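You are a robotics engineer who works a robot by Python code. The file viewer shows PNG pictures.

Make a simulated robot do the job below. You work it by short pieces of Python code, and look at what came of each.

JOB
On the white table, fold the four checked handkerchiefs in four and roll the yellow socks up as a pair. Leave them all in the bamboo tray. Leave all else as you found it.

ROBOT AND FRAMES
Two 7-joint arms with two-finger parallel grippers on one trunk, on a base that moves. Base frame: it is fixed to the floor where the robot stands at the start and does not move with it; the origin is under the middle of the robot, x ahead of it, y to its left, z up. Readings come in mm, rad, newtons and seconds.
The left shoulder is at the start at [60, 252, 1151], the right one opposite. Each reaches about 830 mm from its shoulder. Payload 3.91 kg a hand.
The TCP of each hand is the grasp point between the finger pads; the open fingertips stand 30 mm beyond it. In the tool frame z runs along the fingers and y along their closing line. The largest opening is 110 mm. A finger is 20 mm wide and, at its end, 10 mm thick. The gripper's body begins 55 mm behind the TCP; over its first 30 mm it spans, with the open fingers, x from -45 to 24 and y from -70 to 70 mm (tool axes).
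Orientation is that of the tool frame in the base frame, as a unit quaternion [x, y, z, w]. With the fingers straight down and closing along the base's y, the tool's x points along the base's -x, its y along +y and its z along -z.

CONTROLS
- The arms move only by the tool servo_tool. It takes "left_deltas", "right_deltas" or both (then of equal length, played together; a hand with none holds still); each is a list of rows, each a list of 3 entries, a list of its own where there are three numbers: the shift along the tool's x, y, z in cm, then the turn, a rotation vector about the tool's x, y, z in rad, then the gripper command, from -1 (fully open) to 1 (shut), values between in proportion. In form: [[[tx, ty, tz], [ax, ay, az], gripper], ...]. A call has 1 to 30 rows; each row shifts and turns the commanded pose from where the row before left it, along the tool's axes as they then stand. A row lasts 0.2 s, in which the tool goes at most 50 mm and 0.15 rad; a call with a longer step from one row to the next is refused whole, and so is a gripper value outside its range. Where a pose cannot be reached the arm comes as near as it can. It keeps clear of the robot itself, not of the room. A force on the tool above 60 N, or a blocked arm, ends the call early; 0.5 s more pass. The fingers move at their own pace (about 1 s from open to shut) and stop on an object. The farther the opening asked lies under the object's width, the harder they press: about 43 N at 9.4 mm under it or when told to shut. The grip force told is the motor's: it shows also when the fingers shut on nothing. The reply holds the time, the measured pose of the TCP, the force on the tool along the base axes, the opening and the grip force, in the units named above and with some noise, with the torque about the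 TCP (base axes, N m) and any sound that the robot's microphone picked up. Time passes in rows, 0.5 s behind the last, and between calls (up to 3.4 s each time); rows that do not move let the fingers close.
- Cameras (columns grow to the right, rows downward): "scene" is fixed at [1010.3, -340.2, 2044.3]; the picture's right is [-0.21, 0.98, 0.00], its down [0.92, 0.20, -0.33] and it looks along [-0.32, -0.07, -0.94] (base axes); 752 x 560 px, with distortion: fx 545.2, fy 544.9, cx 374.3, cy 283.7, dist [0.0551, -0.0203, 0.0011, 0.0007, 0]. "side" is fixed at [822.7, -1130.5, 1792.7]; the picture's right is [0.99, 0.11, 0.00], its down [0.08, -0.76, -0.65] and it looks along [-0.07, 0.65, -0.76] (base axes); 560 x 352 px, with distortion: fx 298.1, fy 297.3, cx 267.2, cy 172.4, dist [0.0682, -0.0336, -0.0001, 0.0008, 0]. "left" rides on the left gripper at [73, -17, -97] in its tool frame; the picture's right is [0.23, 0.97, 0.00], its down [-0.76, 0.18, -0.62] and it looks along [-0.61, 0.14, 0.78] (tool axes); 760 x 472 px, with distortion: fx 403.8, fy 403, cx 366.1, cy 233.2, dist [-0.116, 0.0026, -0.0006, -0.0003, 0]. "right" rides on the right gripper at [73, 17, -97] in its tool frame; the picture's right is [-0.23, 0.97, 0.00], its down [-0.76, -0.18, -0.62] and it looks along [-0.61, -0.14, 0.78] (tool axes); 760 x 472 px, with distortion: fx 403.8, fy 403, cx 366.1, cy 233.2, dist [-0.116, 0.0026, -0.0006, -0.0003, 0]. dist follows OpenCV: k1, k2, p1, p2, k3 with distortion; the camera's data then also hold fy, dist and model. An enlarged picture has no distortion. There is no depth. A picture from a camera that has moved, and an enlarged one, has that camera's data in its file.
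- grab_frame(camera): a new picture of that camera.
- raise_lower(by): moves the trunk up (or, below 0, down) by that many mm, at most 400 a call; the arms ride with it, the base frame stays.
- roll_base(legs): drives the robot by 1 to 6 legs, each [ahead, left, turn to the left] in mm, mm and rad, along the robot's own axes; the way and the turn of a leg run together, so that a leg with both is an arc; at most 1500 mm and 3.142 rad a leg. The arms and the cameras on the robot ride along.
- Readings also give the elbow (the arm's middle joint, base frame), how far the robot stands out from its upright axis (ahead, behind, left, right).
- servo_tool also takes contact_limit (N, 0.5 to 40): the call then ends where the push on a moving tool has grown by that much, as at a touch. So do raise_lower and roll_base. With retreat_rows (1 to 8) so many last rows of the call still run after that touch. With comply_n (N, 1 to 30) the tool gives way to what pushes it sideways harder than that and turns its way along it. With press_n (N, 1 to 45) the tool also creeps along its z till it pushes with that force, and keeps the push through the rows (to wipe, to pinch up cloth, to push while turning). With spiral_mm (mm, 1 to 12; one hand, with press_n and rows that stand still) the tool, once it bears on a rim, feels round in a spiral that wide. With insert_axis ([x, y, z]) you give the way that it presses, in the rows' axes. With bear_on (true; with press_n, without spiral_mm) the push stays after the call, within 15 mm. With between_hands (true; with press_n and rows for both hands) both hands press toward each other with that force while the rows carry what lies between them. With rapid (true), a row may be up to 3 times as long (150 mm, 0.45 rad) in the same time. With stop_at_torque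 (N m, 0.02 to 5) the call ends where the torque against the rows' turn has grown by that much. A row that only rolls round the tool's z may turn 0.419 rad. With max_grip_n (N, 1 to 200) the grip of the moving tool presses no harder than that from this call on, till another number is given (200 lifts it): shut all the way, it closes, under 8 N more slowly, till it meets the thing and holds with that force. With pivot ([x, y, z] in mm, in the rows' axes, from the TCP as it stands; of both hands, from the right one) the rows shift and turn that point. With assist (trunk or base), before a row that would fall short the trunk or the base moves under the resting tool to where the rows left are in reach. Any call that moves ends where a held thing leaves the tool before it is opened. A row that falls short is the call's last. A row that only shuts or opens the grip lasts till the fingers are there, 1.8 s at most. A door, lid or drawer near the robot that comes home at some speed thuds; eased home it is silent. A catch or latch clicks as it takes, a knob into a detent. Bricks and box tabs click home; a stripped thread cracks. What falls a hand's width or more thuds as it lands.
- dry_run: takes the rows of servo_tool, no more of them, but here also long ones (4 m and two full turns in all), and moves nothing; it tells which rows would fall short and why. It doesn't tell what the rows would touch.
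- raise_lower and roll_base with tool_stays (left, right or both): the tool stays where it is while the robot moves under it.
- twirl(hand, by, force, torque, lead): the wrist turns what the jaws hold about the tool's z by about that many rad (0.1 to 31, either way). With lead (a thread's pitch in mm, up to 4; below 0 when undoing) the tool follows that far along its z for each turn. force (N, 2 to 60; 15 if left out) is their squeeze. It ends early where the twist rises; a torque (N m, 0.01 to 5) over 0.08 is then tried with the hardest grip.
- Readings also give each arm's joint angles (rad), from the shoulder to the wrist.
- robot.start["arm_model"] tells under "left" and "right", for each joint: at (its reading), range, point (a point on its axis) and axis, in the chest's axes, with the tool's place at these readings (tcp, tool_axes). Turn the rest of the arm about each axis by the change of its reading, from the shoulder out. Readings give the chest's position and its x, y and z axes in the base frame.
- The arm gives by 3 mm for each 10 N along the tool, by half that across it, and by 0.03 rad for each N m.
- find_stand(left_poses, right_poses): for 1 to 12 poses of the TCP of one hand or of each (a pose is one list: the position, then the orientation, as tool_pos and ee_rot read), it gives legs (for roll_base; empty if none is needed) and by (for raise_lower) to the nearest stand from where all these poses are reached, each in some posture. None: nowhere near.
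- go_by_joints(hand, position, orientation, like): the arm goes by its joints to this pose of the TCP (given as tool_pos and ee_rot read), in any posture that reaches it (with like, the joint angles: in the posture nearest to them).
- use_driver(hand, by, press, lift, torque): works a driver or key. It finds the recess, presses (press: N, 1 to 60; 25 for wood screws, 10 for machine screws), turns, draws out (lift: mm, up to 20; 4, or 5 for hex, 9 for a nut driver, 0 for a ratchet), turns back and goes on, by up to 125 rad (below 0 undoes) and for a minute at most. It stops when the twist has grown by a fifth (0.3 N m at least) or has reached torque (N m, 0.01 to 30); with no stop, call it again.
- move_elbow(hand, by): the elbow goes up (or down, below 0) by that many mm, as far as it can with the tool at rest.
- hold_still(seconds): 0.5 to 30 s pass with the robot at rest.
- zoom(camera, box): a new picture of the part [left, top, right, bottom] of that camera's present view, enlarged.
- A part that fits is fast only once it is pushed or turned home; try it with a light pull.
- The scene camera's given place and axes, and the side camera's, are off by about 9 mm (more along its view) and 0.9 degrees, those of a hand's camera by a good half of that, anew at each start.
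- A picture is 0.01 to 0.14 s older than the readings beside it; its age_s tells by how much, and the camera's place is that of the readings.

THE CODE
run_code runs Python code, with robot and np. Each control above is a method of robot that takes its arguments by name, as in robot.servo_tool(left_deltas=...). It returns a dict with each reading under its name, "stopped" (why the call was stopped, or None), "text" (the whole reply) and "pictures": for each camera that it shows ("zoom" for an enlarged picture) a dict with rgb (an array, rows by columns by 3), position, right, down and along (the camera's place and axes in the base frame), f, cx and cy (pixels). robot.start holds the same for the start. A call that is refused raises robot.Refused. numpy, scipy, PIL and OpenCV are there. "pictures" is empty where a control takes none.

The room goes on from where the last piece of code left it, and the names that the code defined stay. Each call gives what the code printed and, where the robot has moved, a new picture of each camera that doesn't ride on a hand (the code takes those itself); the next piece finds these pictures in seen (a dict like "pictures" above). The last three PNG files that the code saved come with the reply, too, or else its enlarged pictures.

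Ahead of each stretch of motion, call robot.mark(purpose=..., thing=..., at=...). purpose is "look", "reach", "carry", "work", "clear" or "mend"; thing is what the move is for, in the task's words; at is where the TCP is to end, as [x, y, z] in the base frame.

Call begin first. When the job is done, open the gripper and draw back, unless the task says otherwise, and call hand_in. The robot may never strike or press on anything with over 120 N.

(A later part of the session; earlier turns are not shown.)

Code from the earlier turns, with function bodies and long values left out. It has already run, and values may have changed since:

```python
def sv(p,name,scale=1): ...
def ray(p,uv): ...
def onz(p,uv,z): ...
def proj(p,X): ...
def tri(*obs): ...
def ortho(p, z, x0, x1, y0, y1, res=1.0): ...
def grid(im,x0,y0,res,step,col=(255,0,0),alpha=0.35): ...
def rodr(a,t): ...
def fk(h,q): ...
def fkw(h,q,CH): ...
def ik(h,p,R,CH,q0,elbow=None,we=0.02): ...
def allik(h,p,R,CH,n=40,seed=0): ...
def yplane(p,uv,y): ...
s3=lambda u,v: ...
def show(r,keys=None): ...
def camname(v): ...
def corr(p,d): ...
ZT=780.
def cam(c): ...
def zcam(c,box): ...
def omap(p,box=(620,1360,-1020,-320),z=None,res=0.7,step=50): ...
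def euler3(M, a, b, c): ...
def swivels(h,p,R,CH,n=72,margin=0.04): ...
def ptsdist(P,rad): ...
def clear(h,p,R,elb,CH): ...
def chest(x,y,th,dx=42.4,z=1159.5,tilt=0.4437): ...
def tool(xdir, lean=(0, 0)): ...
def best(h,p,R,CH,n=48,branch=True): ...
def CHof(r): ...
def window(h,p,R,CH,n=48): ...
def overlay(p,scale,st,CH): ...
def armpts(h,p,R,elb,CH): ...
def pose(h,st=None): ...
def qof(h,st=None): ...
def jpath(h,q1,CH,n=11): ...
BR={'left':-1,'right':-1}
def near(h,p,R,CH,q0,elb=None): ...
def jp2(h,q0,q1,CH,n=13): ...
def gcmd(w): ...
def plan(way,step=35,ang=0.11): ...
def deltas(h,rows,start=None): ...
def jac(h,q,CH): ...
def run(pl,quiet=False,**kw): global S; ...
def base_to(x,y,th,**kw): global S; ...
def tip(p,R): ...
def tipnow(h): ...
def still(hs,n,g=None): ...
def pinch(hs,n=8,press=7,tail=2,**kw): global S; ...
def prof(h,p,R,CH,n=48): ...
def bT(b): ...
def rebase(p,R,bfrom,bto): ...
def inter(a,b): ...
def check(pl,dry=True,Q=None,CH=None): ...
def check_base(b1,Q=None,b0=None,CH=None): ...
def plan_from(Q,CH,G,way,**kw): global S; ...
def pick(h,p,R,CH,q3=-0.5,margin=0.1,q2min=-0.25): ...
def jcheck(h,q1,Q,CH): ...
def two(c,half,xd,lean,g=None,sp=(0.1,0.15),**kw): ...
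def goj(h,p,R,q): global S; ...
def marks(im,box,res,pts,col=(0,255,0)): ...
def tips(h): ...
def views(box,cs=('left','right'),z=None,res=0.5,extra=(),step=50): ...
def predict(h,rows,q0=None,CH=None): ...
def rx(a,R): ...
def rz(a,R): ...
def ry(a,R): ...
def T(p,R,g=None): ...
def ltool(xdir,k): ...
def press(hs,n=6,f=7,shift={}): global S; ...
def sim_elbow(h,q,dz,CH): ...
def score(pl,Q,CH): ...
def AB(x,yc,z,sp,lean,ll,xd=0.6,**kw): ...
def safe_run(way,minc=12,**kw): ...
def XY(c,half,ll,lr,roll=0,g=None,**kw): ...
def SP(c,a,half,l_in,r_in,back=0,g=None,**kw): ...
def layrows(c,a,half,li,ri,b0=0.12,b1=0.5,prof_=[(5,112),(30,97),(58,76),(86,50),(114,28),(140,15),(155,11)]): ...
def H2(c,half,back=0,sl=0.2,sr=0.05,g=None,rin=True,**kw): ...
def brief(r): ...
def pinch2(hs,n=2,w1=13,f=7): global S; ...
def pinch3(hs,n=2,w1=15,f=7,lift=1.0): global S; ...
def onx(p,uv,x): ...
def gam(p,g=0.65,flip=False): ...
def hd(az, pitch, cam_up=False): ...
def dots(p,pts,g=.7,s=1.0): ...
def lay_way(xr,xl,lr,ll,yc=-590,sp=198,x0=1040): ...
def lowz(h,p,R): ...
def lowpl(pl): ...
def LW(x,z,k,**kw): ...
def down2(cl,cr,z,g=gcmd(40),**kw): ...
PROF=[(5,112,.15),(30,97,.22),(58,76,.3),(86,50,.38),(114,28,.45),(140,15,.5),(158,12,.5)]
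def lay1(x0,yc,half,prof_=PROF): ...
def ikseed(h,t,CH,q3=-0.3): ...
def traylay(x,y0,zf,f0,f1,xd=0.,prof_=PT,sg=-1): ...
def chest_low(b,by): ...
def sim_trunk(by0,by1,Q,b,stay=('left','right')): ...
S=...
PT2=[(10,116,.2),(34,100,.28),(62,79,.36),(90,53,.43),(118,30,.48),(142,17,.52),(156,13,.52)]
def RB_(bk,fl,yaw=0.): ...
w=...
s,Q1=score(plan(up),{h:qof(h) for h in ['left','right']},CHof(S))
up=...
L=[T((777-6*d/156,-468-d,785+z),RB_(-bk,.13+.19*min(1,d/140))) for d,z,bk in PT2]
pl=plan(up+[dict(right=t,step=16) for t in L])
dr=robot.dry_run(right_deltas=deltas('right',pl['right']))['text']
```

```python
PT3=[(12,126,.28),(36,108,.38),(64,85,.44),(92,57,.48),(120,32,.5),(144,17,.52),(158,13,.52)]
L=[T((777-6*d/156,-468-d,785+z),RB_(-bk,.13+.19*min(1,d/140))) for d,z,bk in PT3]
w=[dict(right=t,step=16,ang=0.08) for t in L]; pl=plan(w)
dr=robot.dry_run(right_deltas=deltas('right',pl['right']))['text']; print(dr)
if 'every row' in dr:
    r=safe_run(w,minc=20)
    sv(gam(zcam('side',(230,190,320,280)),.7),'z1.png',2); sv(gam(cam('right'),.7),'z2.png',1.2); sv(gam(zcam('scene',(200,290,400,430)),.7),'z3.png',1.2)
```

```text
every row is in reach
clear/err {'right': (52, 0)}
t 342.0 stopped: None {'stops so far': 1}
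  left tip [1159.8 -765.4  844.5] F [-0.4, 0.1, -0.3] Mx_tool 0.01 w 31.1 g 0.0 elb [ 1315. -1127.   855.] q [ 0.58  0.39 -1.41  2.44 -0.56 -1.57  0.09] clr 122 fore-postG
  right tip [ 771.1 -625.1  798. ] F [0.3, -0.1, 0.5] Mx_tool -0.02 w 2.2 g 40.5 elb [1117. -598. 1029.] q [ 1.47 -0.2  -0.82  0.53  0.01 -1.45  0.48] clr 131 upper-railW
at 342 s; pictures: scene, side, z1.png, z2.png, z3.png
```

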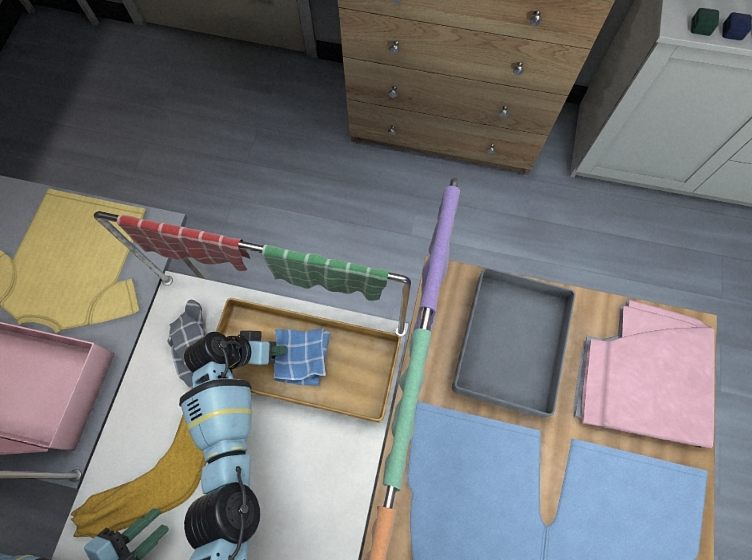

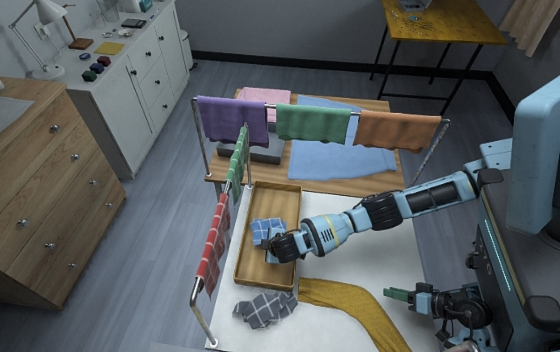

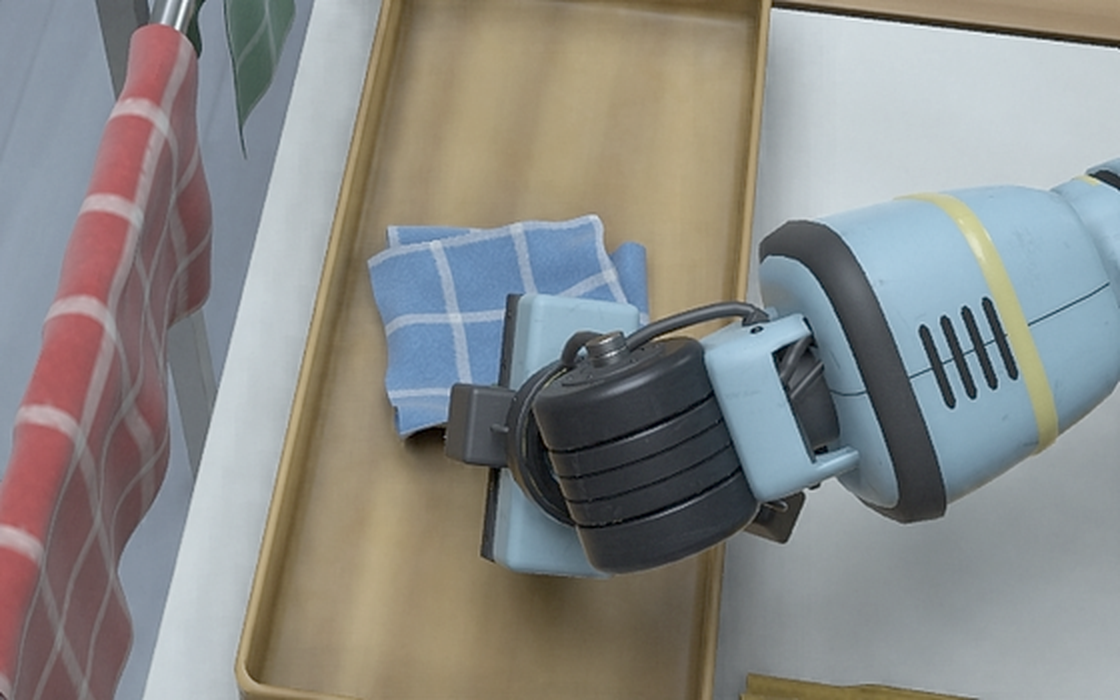

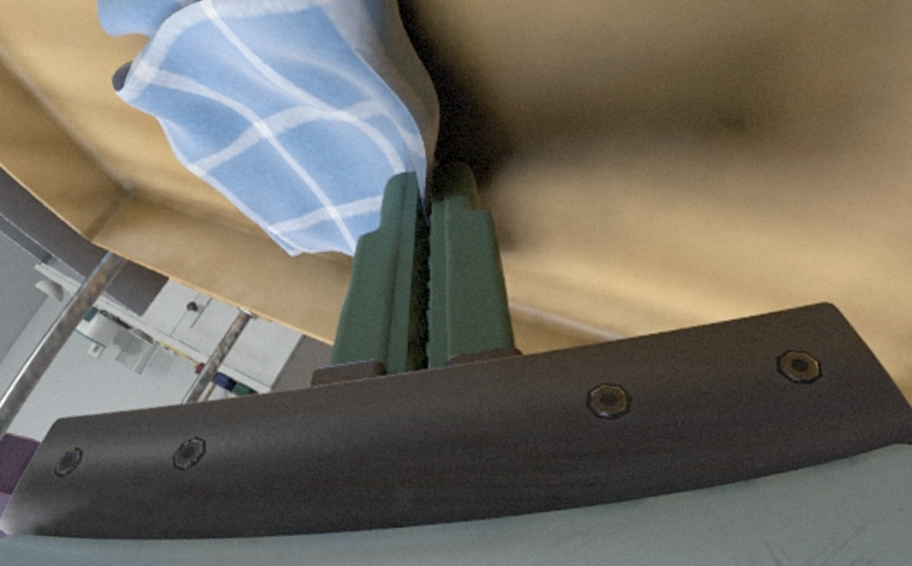

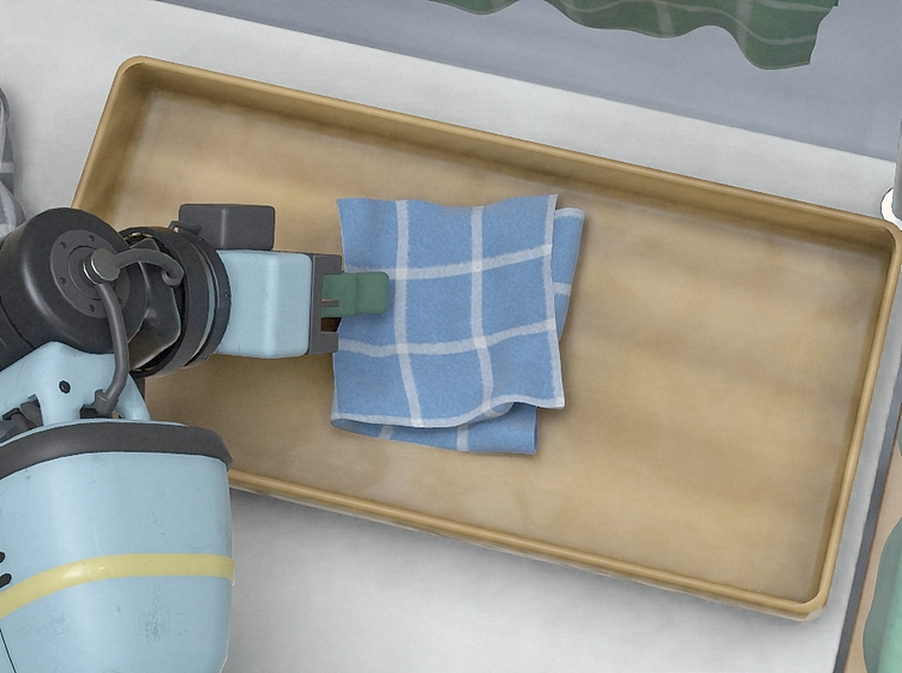

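```python
RRn=pose('right')[1]; tr=tipnow('right')
w=[dict(right=T(tr+(0,0,3),RRn,gcmd(18)),n=3),dict(right=T(tr+(6,-14,30),RB_(-.42,.36),gcmd(22)),step=14),dict(right=T((850,-640,890),RB_(-.2,.45),gcmd(30)),step=25)]
pl=plan(w); dr=robot.dry_run(right_deltas=deltas('right',pl['right']))['text']; print(dr)
if 'every row' in dr:
    robot.mark(purpose='clear',thing='blue checked handkerchief',at=[float(v) for v in w[-1]['right'][0]])
    r=safe_run(w,minc=20)
    sv(gam(zcam('side',(230,190,320,280)),.7),'z1.png',2); sv(gam(cam('right'),.7),'z2.png',1.2); sv(gam(zcam('scene',(250,310,350,400)),.7),'z3.png',1.2)
```

```text
every row is in reach
clear/err {'right': (112, 0)}
t 345.4 stopped: None {'stops so far': 1}
  left tip [1159.7 -765.4  844.5] F [-0.4, 0.1, -0.2] Mx_tool 0.01 w 31.1 g 0.1 elb [ 1315. -1126.   855.] q [ 0.58  0.39 -1.41  2.44 -0.56 -1.57  0.09] clr 122 fore-postG
  right tip [ 849.4 -641.3  890. ] F [0.1, -0.4, 0.1] Mx_tool 0.05 w 30.3 g 0.0 elb [1162. -503.  948.] q [ 1.19  0.09 -0.68  1.57  0.14 -1.84  0.52] clr 112 upper-towel
at 345 s; pictures: scene, side, z1.png, z2.png, z3.png
```

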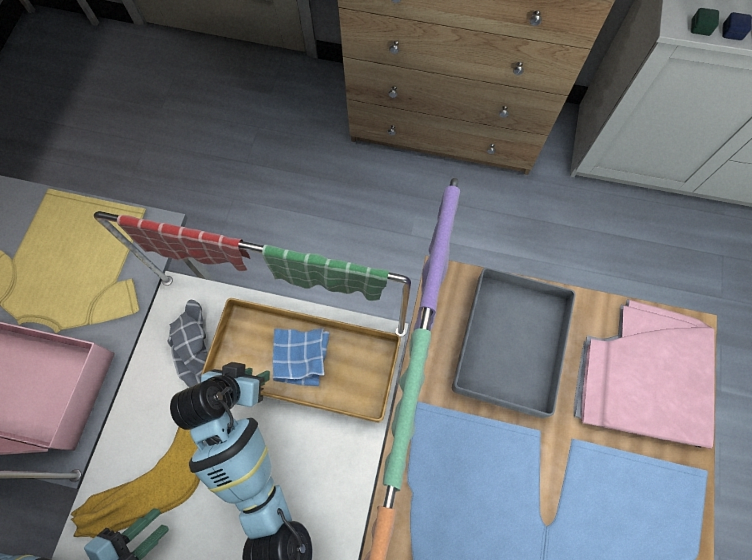

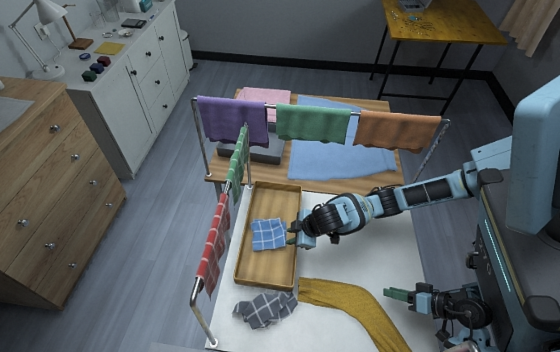

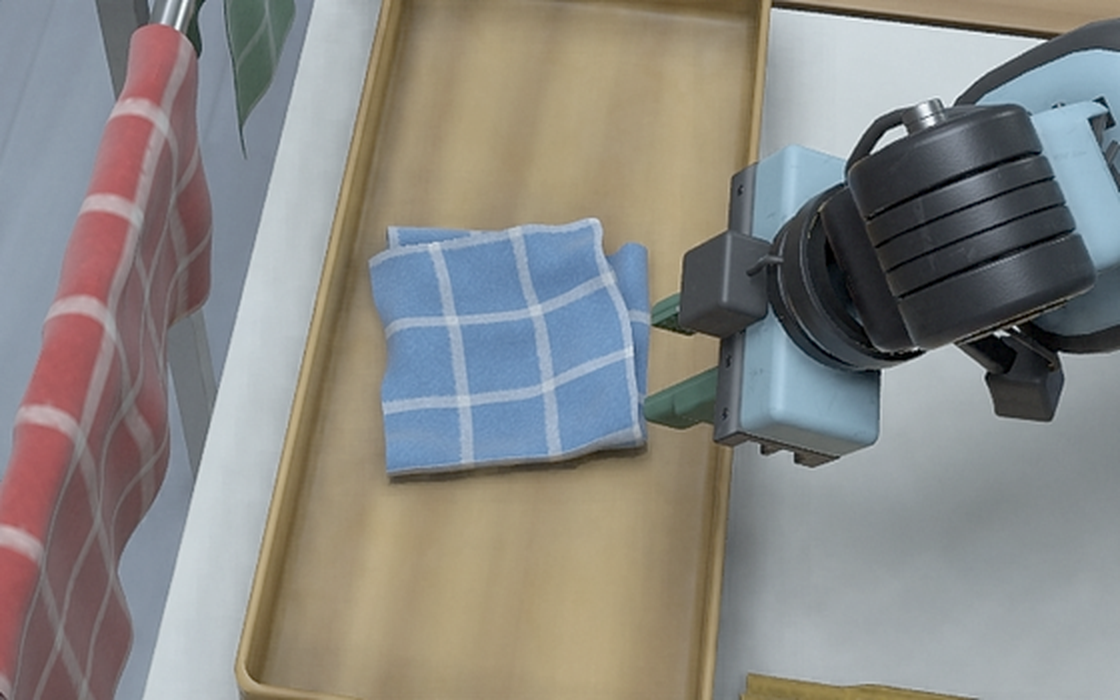

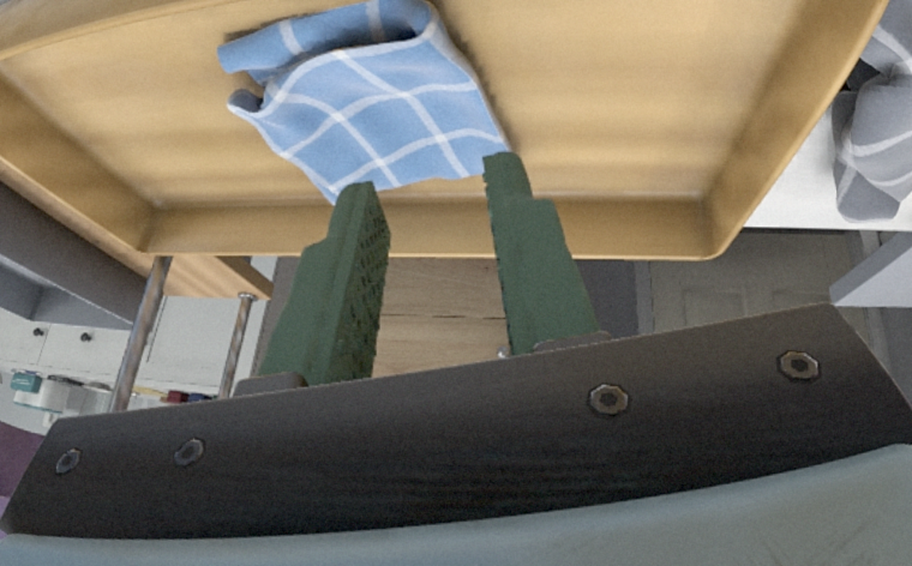

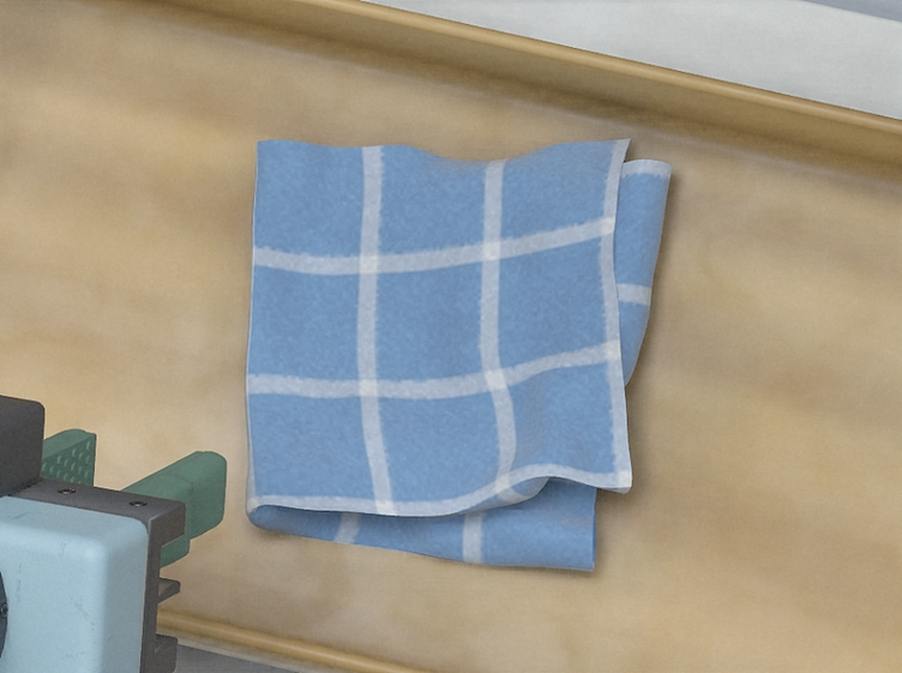

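```python
zs=zcam('scene',(250,230,410,320)); zd=zcam('side',(205,120,275,215))
sv(gam(zs,.7),'zs.png',1.6); sv(gam(zd,.6),'zd.png',2.2)
for h in ['left','right']:
    p,R,P=fkw(h,qof(h),CHof(S)); print(h,np.round(P).tolist(),p.round())
print(BR)
```

```text
left [[1385.0, -962.0, 1169.0], [1381.0, -1032.0, 1168.0], [1362.0, -1069.0, 1077.0], [1315.0, -1127.0, 855.0], [1311.0, -1026.0, 876.0], [1319.0, -843.0, 976.0], [1279.0, -823.0, 943.0]] [1182. -776.  862.]
right [[1408.0, -599.0, 1169.0], [1412.0, -529.0, 1169.0], [1343.0, -516.0, 1098.0], [1162.0, -504.0, 948.0], [1080.0, -558.0, 977.0], [948.0, -681.0, 1082.0], [924.0, -671.0, 1034.0]] [ 863. -647.  916.]
{'left': -1, 'right': -1}
at 345 s; pictures: zs.png, zd.png
```

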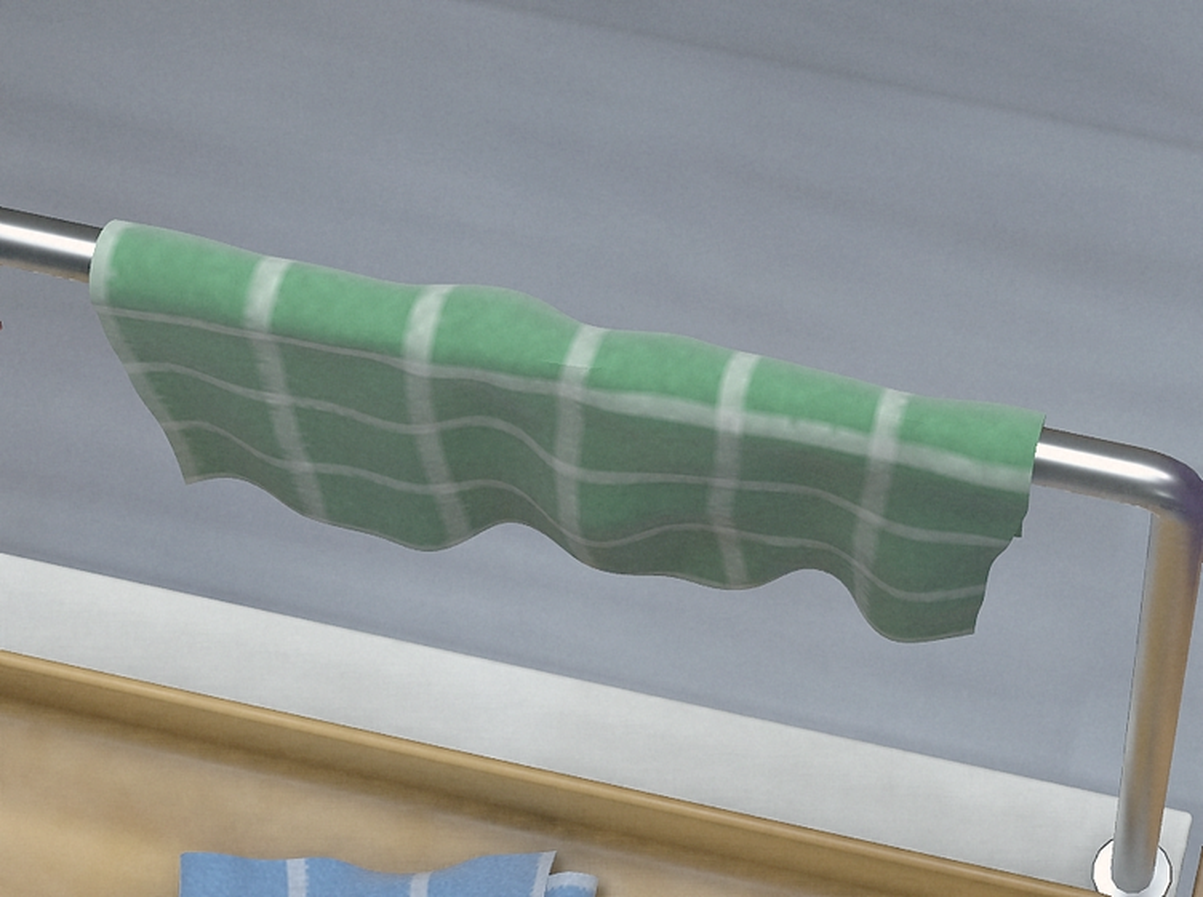

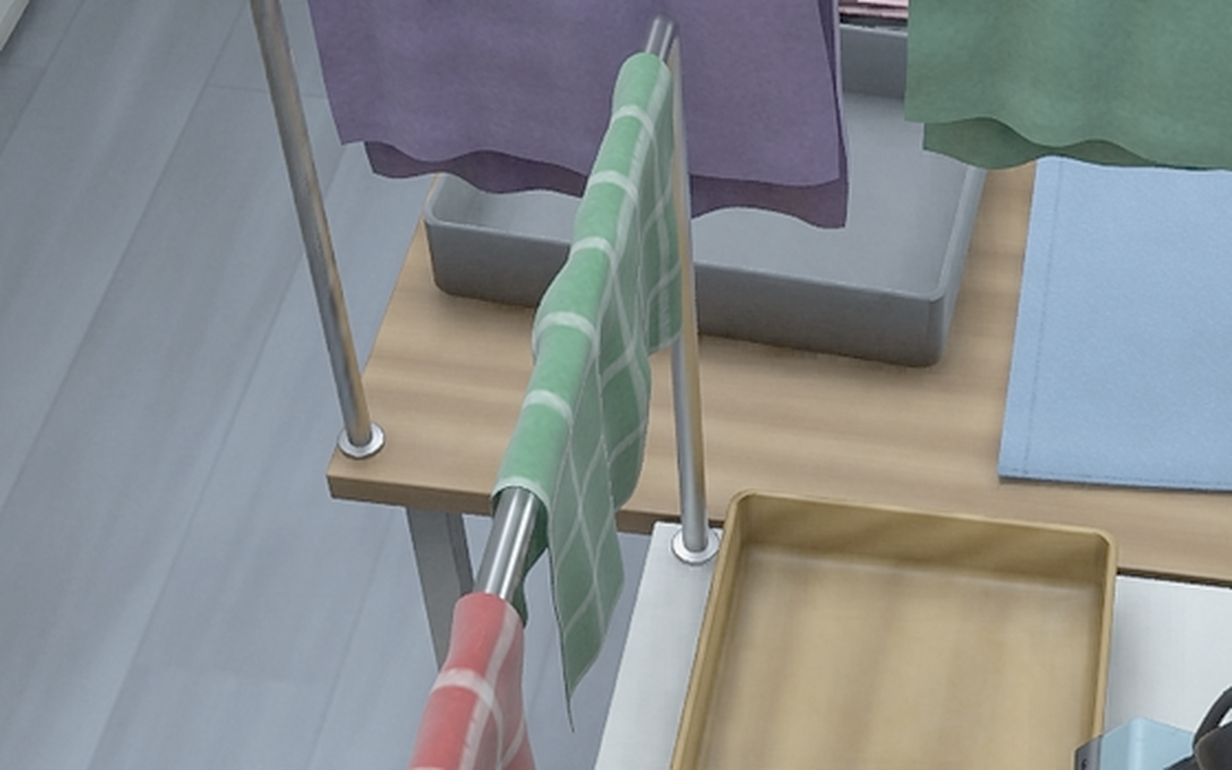

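```python
print('left hem corner',tri((zs,(186/1.6,484/1.6)),(zd,(573/2.2,732/2.2))))
print('left edge top',tri((zs,(105/1.6,240/1.6)),(zd,(517/2.2,482/2.2))), 'red right top',)
print('stripe1 top',tri((zs,(270/1.6,270/1.6)),(zd,(548/2.2,400/2.2))),'stripe5 top',tri((zs,(892/1.6,402/1.6)),(zd,(634/2.2,110/2.2))))
def railx(y): return 651+18*(y+949)/588.
def RH(y0,y1,dx=0,z=1135,back=np.pi/2,sl=0.25,sr=0.05,g=None,**kw):
    c=np.array([railx((y0+y1)/2)+dx,(y0+y1)/2,z]); return H2(c,((railx(y1)-railx(y0))/2,(y1-y0)/2),back,sl,sr,g,**kw)
def bestq(h,t,CH):
    so=[(clear(h,t[0],t[1],ee,CH)[0],qq,ee) for qq,ee in swivels(h,t[0],t[1],CH,60,margin=0.08) if qq[5]<0 and -0.35<qq[1]<1.57 and abs(qq[2])<1.7 and qq[1]+.38*qq[0]>.16]
    return max(so,key=lambda s:s[0]) if so else None
for nm,(y0,y1) in [('green',(-597,-425)),('red',(-872,-699))]:
  w=RH(y0,y1,-7)
  for by in (0,85):
    for b1 in [(1460,-783,3.077),(1465,-740,3.077),(1470,-700,3.1),(1470,-660,np.pi),(1480,-740,2.95)]:
        C=chest_low(b1,by); o=[]
        for h in ['left','right']:
            s=bestq(h,w[h],C); o.append('--' if s is None else '%d q4 %.2f q3 %.1f q6 %.2f'%(s[0],s[1][3],s[1][2],s[1][5]))
        print(nm,by,b1,o)
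```

```text
left hem corner (array([ 671.49, -629.22, 1004.25]), [0.0, 0.0])
left edge top (array([ 662.28, -623.94, 1150.14]), [0.2, 0.2]) red right top
stripe1 top (array([ 663.67, -583.7 , 1148.67]), [1.9, 1.9]) stripe5 top (array([ 669.51, -431.33, 1151.15]), [1.9, 1.9])
green 0 (1460, -783, 3.077) ['--', '60 q4 0.80 q3 0.3 q6 -0.26']
green 0 (1465, -740, 3.077) ['--', '60 q4 0.80 q3 0.5 q6 -0.25']
green 0 (1470, -700, 3.1) ['--', '58 q4 0.82 q3 0.6 q6 -0.23']
green 0 (1470, -660, 3.141592653589793) ['--', '45 q4 0.91 q3 0.4 q6 -0.23']
green 0 (1480, -740, 2.95) ['--', '--']
green 85 (1460, -783, 3.077) ['--', '60 q4 1.26 q3 0.3 q6 -0.62']
green 85 (1465, -740, 3.077) ['63 q4 0.65 q3 -0.7 q6 -0.50', '60 q4 1.26 q3 0.4 q6 -0.60']
green 85 (1470, -700, 3.1) ['63 q4 0.77 q3 -0.4 q6 -0.46', '60 q4 1.28 q3 0.4 q6 -0.58']
green 85 (1470, -660, 3.141592653589793) ['63 q4 0.85 q3 -0.4 q6 -0.44', '39 q4 1.33 q3 0.3 q6 -0.60']
green 85 (1480, -740, 2.95) ['63 q4 0.86 q3 -0.2 q6 -0.49', '60 q4 0.92 q3 0.3 q6 -0.43']
red 0 (1460, -783, 3.077) ['15 q4 0.88 q3 -1.5 q6 -0.38', '64 q4 0.29 q3 -1.7 q6 -0.56']
red 0 (1465, -740, 3.077) ['31 q4 0.89 q3 0.5 q6 -0.46', '--']
red 0 (1470, -700, 3.1) ['50 q4 0.81 q3 0.7 q6 -0.54', '--']
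red 0 (1470, -660, 3.141592653589793) ['63 q4 0.70 q3 1.7 q6 -0.72', '--']
red 0 (1480, -740, 2.95) ['56 q4 1.03 q3 0.8 q6 -0.58', '--']
red 85 (1460, -783, 3.077) ['63 q4 1.31 q3 -1.4 q6 -0.57', '64 q4 1.04 q3 -1.2 q6 -0.91']
red 85 (1465, -740, 3.077) ['51 q4 1.32 q3 -1.5 q6 -0.51', '64 q4 0.87 q3 -1.1 q6 -0.88']
red 85 (1470, -700, 3.1) ['63 q4 1.27 q3 0.4 q6 -0.77', '64 q4 0.71 q3 -1.0 q6 -0.85']
red 85 (1470, -660, 3.141592653589793) ['63 q4 1.20 q3 0.5 q6 -0.81', '39 q4 0.60 q3 -0.8 q6 -0.81']
red 85 (1480, -740, 2.95) ['63 q4 1.41 q3 0.6 q6 -0.83', '--']
at 345 s; pictures: none, as the robot has not moved
```

```python
def tabclr(h,rows,Q,CH):
    o=predict(h,rows,Q,CH); m=999
    for rw,k in zip(rows,o):
        P,rad=armpts(h,rw[0],rw[1],k[1],CH); P=P[:16]; rad=rad[:16]
        top=np.where((P[:,0]<900+rad)&(P[:,1]>-790-rad),820,780); ov=P[:,0]<1320+rad*.7
        if ov.any(): m=min(m,(P[:,2]-rad-top)[ov].min())
    return round(m),o
def chain(stages,Q,CH,verbose=True):
    Q=dict(Q); worst=999
    for nm,way in stages:
        pl=plan_from(Q,CH,None,way); txt=nm.ljust(8); A={}
        n=len(next(iter(pl.values())))
        for h in ['left','right']:
            if h in pl:
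                tc,o=tabclr(h,pl[h],Q[h],CH); i=int(np.argmin([k[2][0] for k in o])); err=max(k[3] for k in o); Q[h]=o[-1][0]
                q6=min(k[0][5] for k in o); q4=(min(k[0][3] for k in o),max(k[0][3] for k in o))
                txt+=' | %s clr %d %s tab %d err %d q6min %.2f q4 %.2f-%.2f end q3 %.2f q5 %.2f q7 %.2f'%(h[0],o[i][2][0],o[i][2][1],tc,err,q6,*q4,Q[h][2],Q[h][4],Q[h][6]); worst=min(worst,o[i][2][0],tc,40-8*err)
                A[h]=[armpts(h,rw[0],rw[1],k[1],CH) for rw,k in zip(pl[h],o)]
            else:
                p,R,P=fkw(h,Q[h],CH); A[h]=[armpts(h,p,R,P[3],CH)]*n
        d=min(inter(a,b) for a,b in zip(A['left'],A['right'])); worst=min(worst,d)
        if verbose: print(txt,'| apart %d n %d'%(d,n))
    return Q,worst
Qn={h:qof(h) for h in ['left','right']}; b0=S['robot x, y, heading']
for b1 in [(1470,-715,3.077),(1475,-715,3.0)]:
    print(b1); C=check_base(b1)
    hf=(0,86)
    st=[('mid',[H2((1010,-560,980),(0,120),1.0,0.3,0.05,gcmd(42))]),('pre',[RH(-597,-425,70,1138,g=gcmd(42))]),('in',[RH(-597,-425,-7,1138)]),('out',[RH(-597,-425,120,1138)]),
        ('down',[H2((860,-560,1040),hf,1.0),H2((900,-575,ZT+135),hf,.3)]),('lay',[H2((900+d*.88,-575,ZT+z*.95),hf,max(bk,.3)) for d,z,bk in PROF]),
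        ('pinch',[dict(left=T((1130,-770,850),tool(-1.3,(-0.7,0.35))),right=T((985,-575,ZT+50),tool(0,(-0.15,0)))),dict(right=T((985,-575,ZT+2),tool(0,(-0.03,0))))]),
        ('lift',[dict(right=T((965,-585,ZT+70),tool(0,(-0.15,0)))),dict(right=T((900,-620,ZT+165),tool(0,(-0.22,0)))),dict(right=T((790,-660,940),tool(0,(-0.2,0))))]),
        ('tray',[dict(right=T((780,-660+d*.9,795+z),RB_(bk,.18))) for d,z,bk in PT3])]
    chain(st,Qn,C)
```

```text
(1470, -715, 3.077)
base move left min 121 fore-postG end 144 [1195. -707.  862.]
base move right min 44 upper-towel end 44 [ 876. -579.  916.]
mid      | l clr -18 elbow-postG tab 16 err 0 q6min -1.75 q4 2.33-2.45 end q3 -1.12 q5 -0.06 q7 -0.45 | r clr 18 elbow-postW tab 6 err 26 q6min -1.85 q4 1.65-2.47 end q3 -0.08 q5 0.03 q7 1.68 | apart 110 n 17
pre      | l clr -48 elbow-postG tab 96 err 0 q6min -1.68 q4 1.30-2.25 end q3 -1.04 q5 -0.29 q7 -0.45 | r clr 13 elbow-postW tab 13 err 0 q6min -1.61 q4 1.69-2.41 end q3 -0.09 q5 -0.07 q7 1.72 | apart 61 n 10
in       | l clr 30 upper-postG tab 220 err 0 q6min -0.83 q4 0.82-1.17 end q3 -1.01 q5 -0.32 q7 -0.37 | r clr 20 fore-towel tab 109 err 0 q6min -0.76 q4 1.29-1.57 end q3 -0.09 q5 -0.09 q7 1.73 | apart 61 n 3
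out      | l clr 8 elbow-postG tab 189 err 0 q6min -1.08 q4 1.06-1.52 end q3 -1.06 q5 -0.31 q7 -0.48 | r clr 17 fore-towel tab 71 err 0 q6min -0.93 q4 1.47-1.90 end q3 -0.08 q5 -0.06 q7 1.71 | apart 61 n 4
down     | l clr -10 elbow-postG tab 135 err 0 q6min -1.80 q4 1.53-1.80 end q3 -0.75 q5 0.53 q7 -0.65 | r clr 21 fore-towel tab 66 err 47 q6min -1.96 q4 1.43-2.06 end q3 0.25 q5 -0.49 q7 1.30 | apart 56 n 13
lay      | l clr 2 elbow-postG tab 37 err 0 q6min -1.78 q4 1.53-1.96 end q3 -1.07 q5 0.11 q7 -0.42 | r clr -50 fore-towel tab 116 err 314 q6min -1.98 q4 1.33-2.45 end q3 0.94 q5 -0.44 q7 0.29 | apart 53 n 9
pinch    | l clr 51 elbow-postG tab 24 err 24 q6min -1.64 q4 2.01-2.47 end q3 -1.64 q5 -0.33 q7 0.46 | r clr -42 wrist-railW tab 126 err 219 q6min -1.98 q4 0.86-2.46 end q3 0.10 q5 -0.32 q7 0.09 | apart 73 n 18
lift     | r clr 81 upper-railW tab 60 err 92 q6min -1.96 q4 0.67-1.73 end q3 -0.17 q5 -0.02 q7 0.32 | apart 104 n 12
tray     | r clr 20 fore-towel tab 117 err 0 q6min -1.69 q4 0.56-0.78 end q3 0.19 q5 0.36 q7 -0.11 | apart 203 n 12
(1475, -715, 3.0)
base move left min 121 fore-postG end 125 [1201. -686.  862.]
base move right min 35 upper-towel end 35 [ 893. -533.  916.]
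mid      | l clr -32 elbow-postG tab 16 err 1 q6min -1.78 q4 2.37-2.46 end q3 -1.09 q5 -0.07 q7 -0.42 | r clr 14 elbow-postW tab 7 err 5 q6min -1.85 q4 1.64-2.46 end q3 -0.08 q5 -0.05 q7 1.49 | apart 115 n 16
pre      | l clr -56 elbow-postG tab 97 err 0 q6min -1.72 q4 1.39-2.31 end q3 -1.02 q5 -0.28 q7 -0.45 | r clr 33 fore-towel tab 12 err 0 q6min -1.57 q4 1.57-2.40 end q3 -0.03 q5 -0.07 q7 1.56 | apart 61 n 10
in       | l clr 25 upper-postG tab 214 err 0 q6min -0.88 q4 0.96-1.27 end q3 -1.00 q5 -0.29 q7 -0.39 | r clr 33 fore-towel tab 125 err 0 q6min -0.69 q4 1.14-1.44 end q3 -0.01 q5 -0.10 q7 1.59 | apart 61 n 3
out      | l clr 8 upper-postG tab 187 err 0 q6min -1.12 q4 1.16-1.60 end q3 -1.04 q5 -0.30 q7 -0.47 | r clr 33 fore-towel tab 81 err 0 q6min -0.87 q4 1.33-1.80 end q3 -0.04 q5 -0.05 q7 1.54 | apart 61 n 4
down     | l clr -8 elbow-postG tab 130 err 0 q6min -1.83 q4 1.60-1.86 end q3 -0.72 q5 0.56 q7 -0.61 | r clr 39 fore-towel tab 75 err 34 q6min -1.96 q4 1.36-1.96 end q3 0.12 q5 -0.39 q7 1.40 | apart 56 n 13
lay      | l clr -6 elbow-postG tab 37 err 0 q6min -1.80 q4 1.60-2.01 end q3 -1.04 q5 0.12 q7 -0.37 | r clr 0 wrist-towel tab 114 err 184 q6min -1.98 q4 1.24-1.56 end q3 0.41 q5 -0.40 q7 1.04 | apart 52 n 9
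pinch    | l clr 19 fore-postG tab 28 err 31 q6min -1.65 q4 2.06-2.47 end q3 -1.85 q5 -0.36 q7 0.67 | r clr -4 wrist-towel tab 65 err 83 q6min -1.96 q4 1.05-1.54 end q3 -0.63 q5 0.39 q7 0.55 | apart 90 n 17
lift     | r clr 25 upper-towel tab 77 err 3 q6min -1.96 q4 0.22-1.64 end q3 -1.42 q5 1.31 q7 0.44 | apart 181 n 11
tray     | r clr 12 fore-towel tab 130 err 13 q6min -1.34 q4 0.08-0.25 end q3 -1.11 q5 1.63 q7 -0.14 | apart 258 n 12
at 345 s; pictures: none, as the robot has not moved
```

```python
def prof2(h,t,CH):
    so=sorted([(qq[2],clear(h,t[0],t[1],ee,CH)[0],ee[2],qq[5]) for qq,ee in swivels(h,t[0],t[1],CH,48,margin=0.05) if qq[5]<0 and -1.7<qq[2]<0.8 and qq[1]<1.57 and qq[1]+.38*qq[0]>.137],reverse=True)
    return ' '.join('%.1f:%d(%d)'%s[:3] for s in so)
for b1 in [(1470,-715,3.077),(1470,-690,3.1)]:
    C=rebase(*CHof(S),b0,b1); print(b1)
    for x,y,z,bk,sl in [(1130,-660,900,1.0,.45),(1050,-640,950,1.2,.45),(980,-620,1020,1.4,.45),(900,-610,1080,1.5,.4),(800,-597,1138,1.57,.3),(660,-597,1138,1.57,.25)]:
        t=H2((x,y+86,z),(0,86),bk,sl)['left']; print('  ',x,prof2('left',t,C))
```

```text
(1470, -715, 3.077)
   1130 -1.0:194(836) -1.1:182(835) -1.1:161(838) -1.2:140(845) -1.3:108(856) -1.4:75(870) -1.5:44(888) -1.6:14(909)
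   1050 -0.9:161(835) -1.0:140(839) -1.1:116(847) -1.1:84(859) -1.2:53(875) -1.3:25(894) -1.4:0(916) -1.5:-23(942) -1.6:-40(970)
   980 -0.8:129(851) -0.9:95(858) -1.0:63(870) -1.0:32(885) -1.1:4(904) -1.2:-21(926) -1.3:-42(952) -1.4:-54(980) -1.5:-46(1010) -1.6:-41(1041)
   900 -0.7:90(887) -0.8:59(896) -0.9:29(909) -1.0:1(925) -1.0:-23(945) -1.1:-44(969) -1.2:-53(994) -1.3:-43(1023) -1.4:-47(1053) -1.5:-54(1084) -1.7:-49(1116)
   800 -0.6:94(949) -0.7:70(956) -0.8:48(967) -0.9:29(981) -0.9:13(998) -1.0:2(1018) -1.1:-3(1040) -1.2:-11(1064) -1.4:-16(1089) -1.5:-19(1116) -1.6:-20(1143) -1.7:-18(1170)
   660 -0.5:67(1053) -0.6:67(1058) -0.7:67(1064) -0.8:67(1072) -0.9:62(1082) -1.1:55(1092) -1.2:50(1104) -1.3:47(1117) -1.4:44(1130) -1.5:43(1143) -1.6:42(1157)
(1470, -690, 3.1)
   1130 
   1050 -0.8:183(834) -0.9:165(835) -1.0:144(840) -1.0:123(849) -1.1:91(862) -1.2:61(878) -1.3:34(899) -1.4:8(922) -1.5:-13(948) -1.6:-31(976)
   980 -0.8:134(850) -0.9:100(858) -1.0:68(870) -1.0:38(887) -1.1:10(907) -1.2:-14(930) -1.3:-34(956) -1.4:-48(985) -1.5:-48(1016) -1.6:-40(1048)
   900 -0.7:95(885) -0.8:63(894) -0.9:33(908) -1.0:4(926) -1.0:-20(947) -1.1:-42(971) -1.2:-57(998) -1.3:-50(1027) -1.5:-39(1058) -1.6:-47(1090) -1.7:-49(1122)
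   800 -0.6:99(945) -0.7:74(953) -0.8:51(965) -0.9:31(980) -1.0:14(998) -1.1:2(1019) -1.2:-4(1042) -1.3:-8(1067) -1.4:-13(1093) -1.5:-16(1120) -1.6:-17(1148)
   660 -0.4:67(1041) -0.5:67(1045) -0.6:67(1051) -0.7:67(1058) -0.8:67(1067) -1.0:67(1078) -1.1:61(1090) -1.2:55(1103) -1.3:51(1116) -1.4:49(1131) -1.5:48(1146) -1.7:48(1160)
at 345 s; pictures: none, as the robot has not moved
```

```python
def body(Q,CH,ba,bb):
    C=rebase(*CH,ba,bb); w={}
    for h in Q:
        cs=[]
        for t in np.linspace(0,1,11):
            C2=rebase(*CH,ba,np.array(ba)+(np.array(bb)-np.array(ba))*t); p,R,P=fkw(h,Q[h],C2); cs.append(clear(h,p,R,P[3],C2))
        w[h]='%d %s'%min(cs)+' tip %s'%(p+30*R[:,2]).round()
    print('base',np.round(bb,2),w); return C
def shiftw(w,d): return {k:((v[0]+np.array(d,float),)+tuple(v[1:]) if k in('left','right') else v) for k,v in w.items()}
for bF,bN in [((1600,-730,3.077),(1470,-720,3.077)),((1580,-730,3.05),(1472,-720,3.05))]:
    C=body(Qn,CHof(S),b0,bF); d=np.array(bF[:2])-np.array(bN[:2])
    pre=shiftw(RH(-597,-425,35,1138,sl=.3,g=gcmd(42)),(d[0],d[1],0))
    mid=dict(left=H2((1090,-560,985),(0,95),1.2,0.4,0.05)['left'],right=H2((930,-580,1010),(0,95),1.0,0.4,0.05)['right'])
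    Q1,_=chain([('mid',[mid]),('pre',[pre])],Qn,C)
    C=body(Q1,C,bF,bN)
    Q2,_=chain([('in',[RH(-597,-425,-7,1138,sl=.3)]),('out',[RH(-597,-425,40,1138,sl=.3)])],Q1,C)
    bW=(1551,-782,2.92); C=body(Q2,C,bN,bW); print({h:Q2[h].round(2) for h in Q2})
```

```text
base [1600.   -730.      3.08] {'left': '121 fore-postG tip [1303. -712.  844.]', 'right': '46 elbow-postW tip [ 993. -588.  890.]'}
mid      | l clr 99 elbow-postG tab 45 err 0 q6min -1.60 q4 2.15-2.44 end q3 -1.20 q5 -0.17 q7 -0.40 | r clr 43 elbow-postW tab 74 err 0 q6min -1.82 q4 1.59-1.81 end q3 -0.04 q5 -0.13 q7 1.54 | apart 92 n 17
pre      | l clr 38 elbow-postG tab 113 err 0 q6min -1.35 q4 1.12-2.07 end q3 -1.06 q5 -0.25 q7 -0.41 | r clr 40 fore-towel tab 79 err 0 q6min -1.36 q4 1.52-1.79 end q3 0.02 q5 -0.05 q7 1.56 | apart 59 n 9
base [1470.   -720.      3.08] {'left': '15 elbow-postG tip [ 697. -597. 1138.]', 'right': '34 fore-towel tip [ 702. -425. 1138.]'}
in       | l clr 33 upper-postG tab 224 err 0 q6min -0.66 q4 0.82-0.99 end q3 -1.05 q5 -0.27 q7 -0.37 | r clr 35 fore-towel tab 129 err 0 q6min -0.68 q4 1.29-1.41 end q3 0.03 q5 -0.06 q7 1.57 | apart 66 n 2
out      | l clr 20 upper-postG tab 223 err 0 q6min -0.76 q4 1.00-1.15 end q3 -1.06 q5 -0.24 q7 -0.42 | r clr 34 fore-towel tab 111 err 0 q6min -0.75 q4 1.42-1.54 end q3 0.02 q5 -0.05 q7 1.56 | apart 66 n 2
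base [1551.   -782.      2.92] {'left': '16 elbow-postG tip [ 811. -540. 1138.]', 'right': '17 hand-railW tip [ 844. -371. 1138.]'}
{'left': array([ 1.63, -0.02, -1.06,  1.15, -0.24, -0.76, -0.42]), 'right': array([ 1.18, -0.04,  0.02,  1.54, -0.05, -0.75,  1.56])}
base [1580.   -730.      3.05] {'left': '121 fore-postG tip [1284. -704.  844.]', 'right': '39 elbow-postW tip [ 977. -572.  890.]'}
mid      | l clr 79 elbow-postG tab 33 err 0 q6min -1.61 q4 2.22-2.44 end q3 -1.21 q5 -0.22 q7 -0.40 | r clr 37 elbow-postW tab 69 err 0 q6min -1.83 q4 1.60-1.87 end q3 -0.06 q5 -0.13 q7 1.54 | apart 91 n 17
pre      | l clr 15 elbow-postG tab 105 err 0 q6min -1.42 q4 1.15-2.15 end q3 -1.05 q5 -0.24 q7 -0.42 | r clr 41 fore-towel tab 73 err 0 q6min -1.39 q4 1.47-1.84 end q3 0.01 q5 -0.05 q7 1.56 | apart 59 n 10
base [1472.   -720.      3.05] {'left': '11 elbow-postG tip [ 697. -597. 1138.]', 'right': '34 fore-towel tip [ 702. -425. 1138.]'}
in       | l clr 31 upper-postG tab 222 err 0 q6min -0.68 q4 0.87-1.03 end q3 -1.04 q5 -0.26 q7 -0.38 | r clr 35 fore-towel tab 135 err 0 q6min -0.65 q4 1.24-1.36 end q3 0.01 q5 -0.07 q7 1.57 | apart 66 n 2
out      | l clr 19 upper-postG tab 222 err 0 q6min -0.78 q4 1.04-1.18 end q3 -1.05 q5 -0.24 q7 -0.42 | r clr 34 fore-towel tab 117 err 0 q6min -0.72 q4 1.38-1.50 end q3 0.01 q5 -0.05 q7 1.56 | apart 66 n 2
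base [1551.   -782.      2.92] {'left': '6 elbow-postG tip [ 803. -560. 1138.]', 'right': '33 hand-railW tip [ 831. -390. 1138.]'}
{'left': array([ 1.62,  0.02, -1.05,  1.18, -0.24, -0.78, -0.42]), 'right': array([ 1.2 , -0.07,  0.01,  1.5 , -0.05, -0.72,  1.56])}
at 345 s; pictures: none, as the robot has not moved
```

```python
bF,bN=(1600,-730,3.077),(1470,-720,3.077)
robot.mark(purpose='reach',thing='green checked handkerchief',at=[float(v) for v in RH(-597,-425,-7,1138)['right'][0]])
r=base_to(*bF)
b0=S['robot x, y, heading']; d=np.array(b0[:2])-np.array(bN[:2])
pre=shiftw(RH(-597,-425,40,1138,sl=.3,g=gcmd(42),step=32,ang=0.12),(d[0],d[1],0))
mid=dict(left=H2((1090,-560,985),(0,95),1.2,0.4,0.05)['left'],right=H2((930,-580,1010),(0,95),1.0,0.4,0.05)['right'],step=32,ang=0.13)
Qn={h:qof(h) for h in ['left','right']}
Q1,wst=chain([('mid',[mid]),('pre',[pre])],Qn,CHof(S)); pl=plan([mid,pre]); dr=robot.dry_run(**{h+'_deltas':deltas(h,v) for h,v in pl.items()})['text']; print(dr,wst)
if wst>25 and 'every row' in dr:
    r=run(pl)
    sv(np.hstack([gam(cam('left')),gam(cam('right'))]),'zr.png',1)
    Qn={h:qof(h) for h in ['left','right']}; body(Qn,CHof(S),S['robot x, y, heading'],bN)
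    for dz in (-30,-60):
        q=sim_elbow('left',Qn['left'],dz,CHof(S)); print(dz,q.round(2),fkw('left',q,CHof(S))[2][3].round()); body(dict(left=q),CHof(S),S['robot x, y, heading'],bN)
```

```text
base [1592.1, -731.7, 3.081]
t 347.1 stopped: None {'stops so far': 1}
  left tip [1302.2 -711.9  844.7] F [-0.3, 0.1, -0.2] Mx_tool 0.01 w 31.1 g 0.1 elb [ 1457. -1073.   855.] q [ 0.58  0.39 -1.41  2.44 -0.56 -1.57  0.09] clr 267 fore-postG
  right tip [ 991.4 -588.   890.4] F [0.3, -0.3, 0.2] Mx_tool 0.04 w 30.3 g 0.2 elb [1304. -450.  948.] q [ 1.19  0.09 -0.68  1.57  0.14 -1.84  0.52] clr 46 elbow-postW
mid      | l clr 99 elbow-postG tab 43 err 0 q6min -1.60 q4 2.15-2.43 end q3 -1.20 q5 -0.17 q7 -0.40 | r clr 43 elbow-postW tab 74 err 0 q6min -1.82 q4 1.60-1.81 end q3 -0.04 q5 -0.13 q7 1.54 | apart 92 n 14
pre      | l clr 38 elbow-postG tab 111 err 0 q6min -1.36 q4 1.11-2.08 end q3 -1.06 q5 -0.24 q7 -0.41 | r clr 41 fore-towel tab 78 err 0 q6min -1.37 q4 1.51-1.80 end q3 0.02 q5 -0.05 q7 1.56 | apart 59 n 10
every row is in reach 38.24661493498361
t 353.0 stopped: None {'stops so far': 1}
  left tip [ 823.4 -608.5 1138.1] F [-0.4, 0.3, -0.3] Mx_tool -0.05 w 42.9 g 0.1 elb [1209. -923. 1068.] q [ 1.63 -0.03 -1.04  1.11 -0.25 -0.74 -0.43] clr 51 elbow-postG
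  right tip [ 828.7 -436.8 1137.3] F [0.1, -0.6, 0.0] Mx_tool -0.08 w 41.1 g 0.1 elb [1296. -474.  956.] q [ 1.2  -0.05  0.02  1.51 -0.05 -0.73  1.55] clr 41 fore-towel
base [1470.   -720.      3.08] {'left': '19 elbow-postG tip [ 702. -594. 1137.]', 'right': '32 fore-towel tip [ 707. -423. 1138.]'}
-30 [ 1.52 -0.11 -0.81  1.11 -0.32 -0.69 -0.65] [1225. -900. 1039.]
base [1470.   -720.      3.08] {'left': '43 elbow-postG tip [ 702. -594. 1137.]'}
-60 [ 1.36 -0.35 -0.37  1.11 -0.4  -0.59 -1.12] [1264. -839. 1010.]
base [1470.   -720.      3.08] {'left': '105 hand-rail tip [ 702. -594. 1137.]'}
at 353 s; pictures: scene, side, zr.png
```

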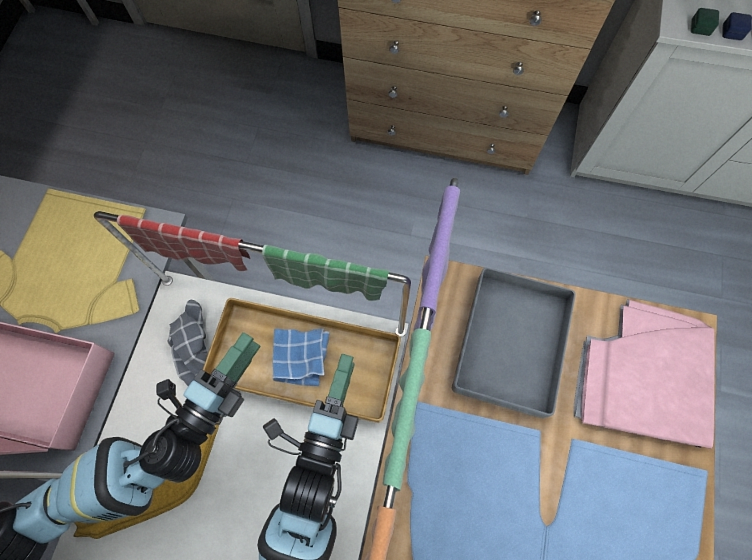

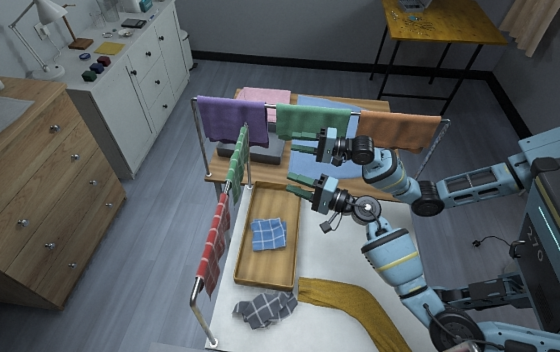

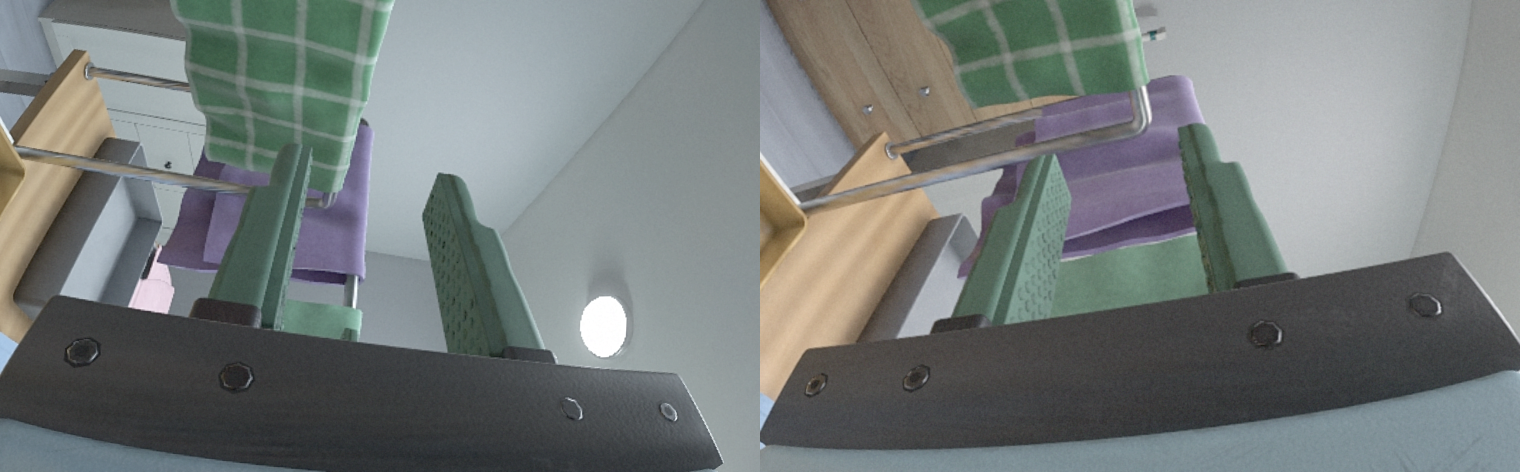

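```python
pa,pb=cam('left'),cam('right')
S=robot.move_elbow(hand='left',by=-45); brief(S); print(S['robot x, y, heading'])
Qn={h:qof(h) for h in ['left','right']}; bN=(1473,-722,3.08); body(Qn,CHof(S),S['robot x, y, heading'],bN)
r=base_to(*bN)
S=robot.hold_still(seconds=0.5) if False else S
a,b=cam('left'),cam('right')
sv(np.hstack([gam(a),gam(b)]),'zr.png',1); sv(gam(zcam('scene',(240,220,420,350)),.7),'zs.png',1.4)
print(a['position'],b['position'],tipnow('left'),tipnow('right'))
```

```text
t 354.1 stopped: None {'stops so far': 1}
  left tip [ 823.5 -608.3 1139.1] F [-0.6, 0.4, -0.2] Mx_tool -0.03 w 42.9 g 0.1 elb [1231. -891. 1032.] q [ 1.48 -0.15 -0.73  1.11 -0.33 -0.68 -0.74] clr 89 elbow-postG
  right tip [ 828.9 -436.8 1137.5] F [0.2, -0.6, 0.0] Mx_tool -0.08 w 41.1 g 0.1 elb [1296. -474.  956.] q [ 1.2  -0.05  0.02  1.51 -0.05 -0.73  1.55] clr 41 fore-towel
[1592.5, -731.6, 3.081]
base [1473.   -722.      3.08] {'left': '51 elbow-postG tip [ 704. -598. 1139.]', 'right': '35 fore-towel tip [ 710. -427. 1138.]'}
base [1473.8, -718.8, 3.08]
t 355.9 stopped: None {'stops so far': 1}
  left tip [ 704.4 -597.9 1138.8] F [-0.4, 0.3, -0.2] Mx_tool -0.02 w 42.9 g 0.0 elb [1111. -881. 1032.] q [ 1.48 -0.15 -0.73  1.11 -0.33 -0.68 -0.73] clr 52 elbow-postG
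  right tip [ 710.4 -426.  1137.6] F [0.1, -0.7, 0.1] Mx_tool -0.07 w 41.1 g 0.0 elb [1178. -464.  955.] q [ 1.2  -0.05  0.02  1.51 -0.04 -0.73  1.55] clr 35 fore-towel
[ 796.9  -708.02 1119.41] [ 833.45 -506.92 1156.63] [ 704.38 -597.89 1138.77] [ 710.39 -426.03 1137.57]
at 356 s; pictures: scene, side, zr.png, zs.png
```

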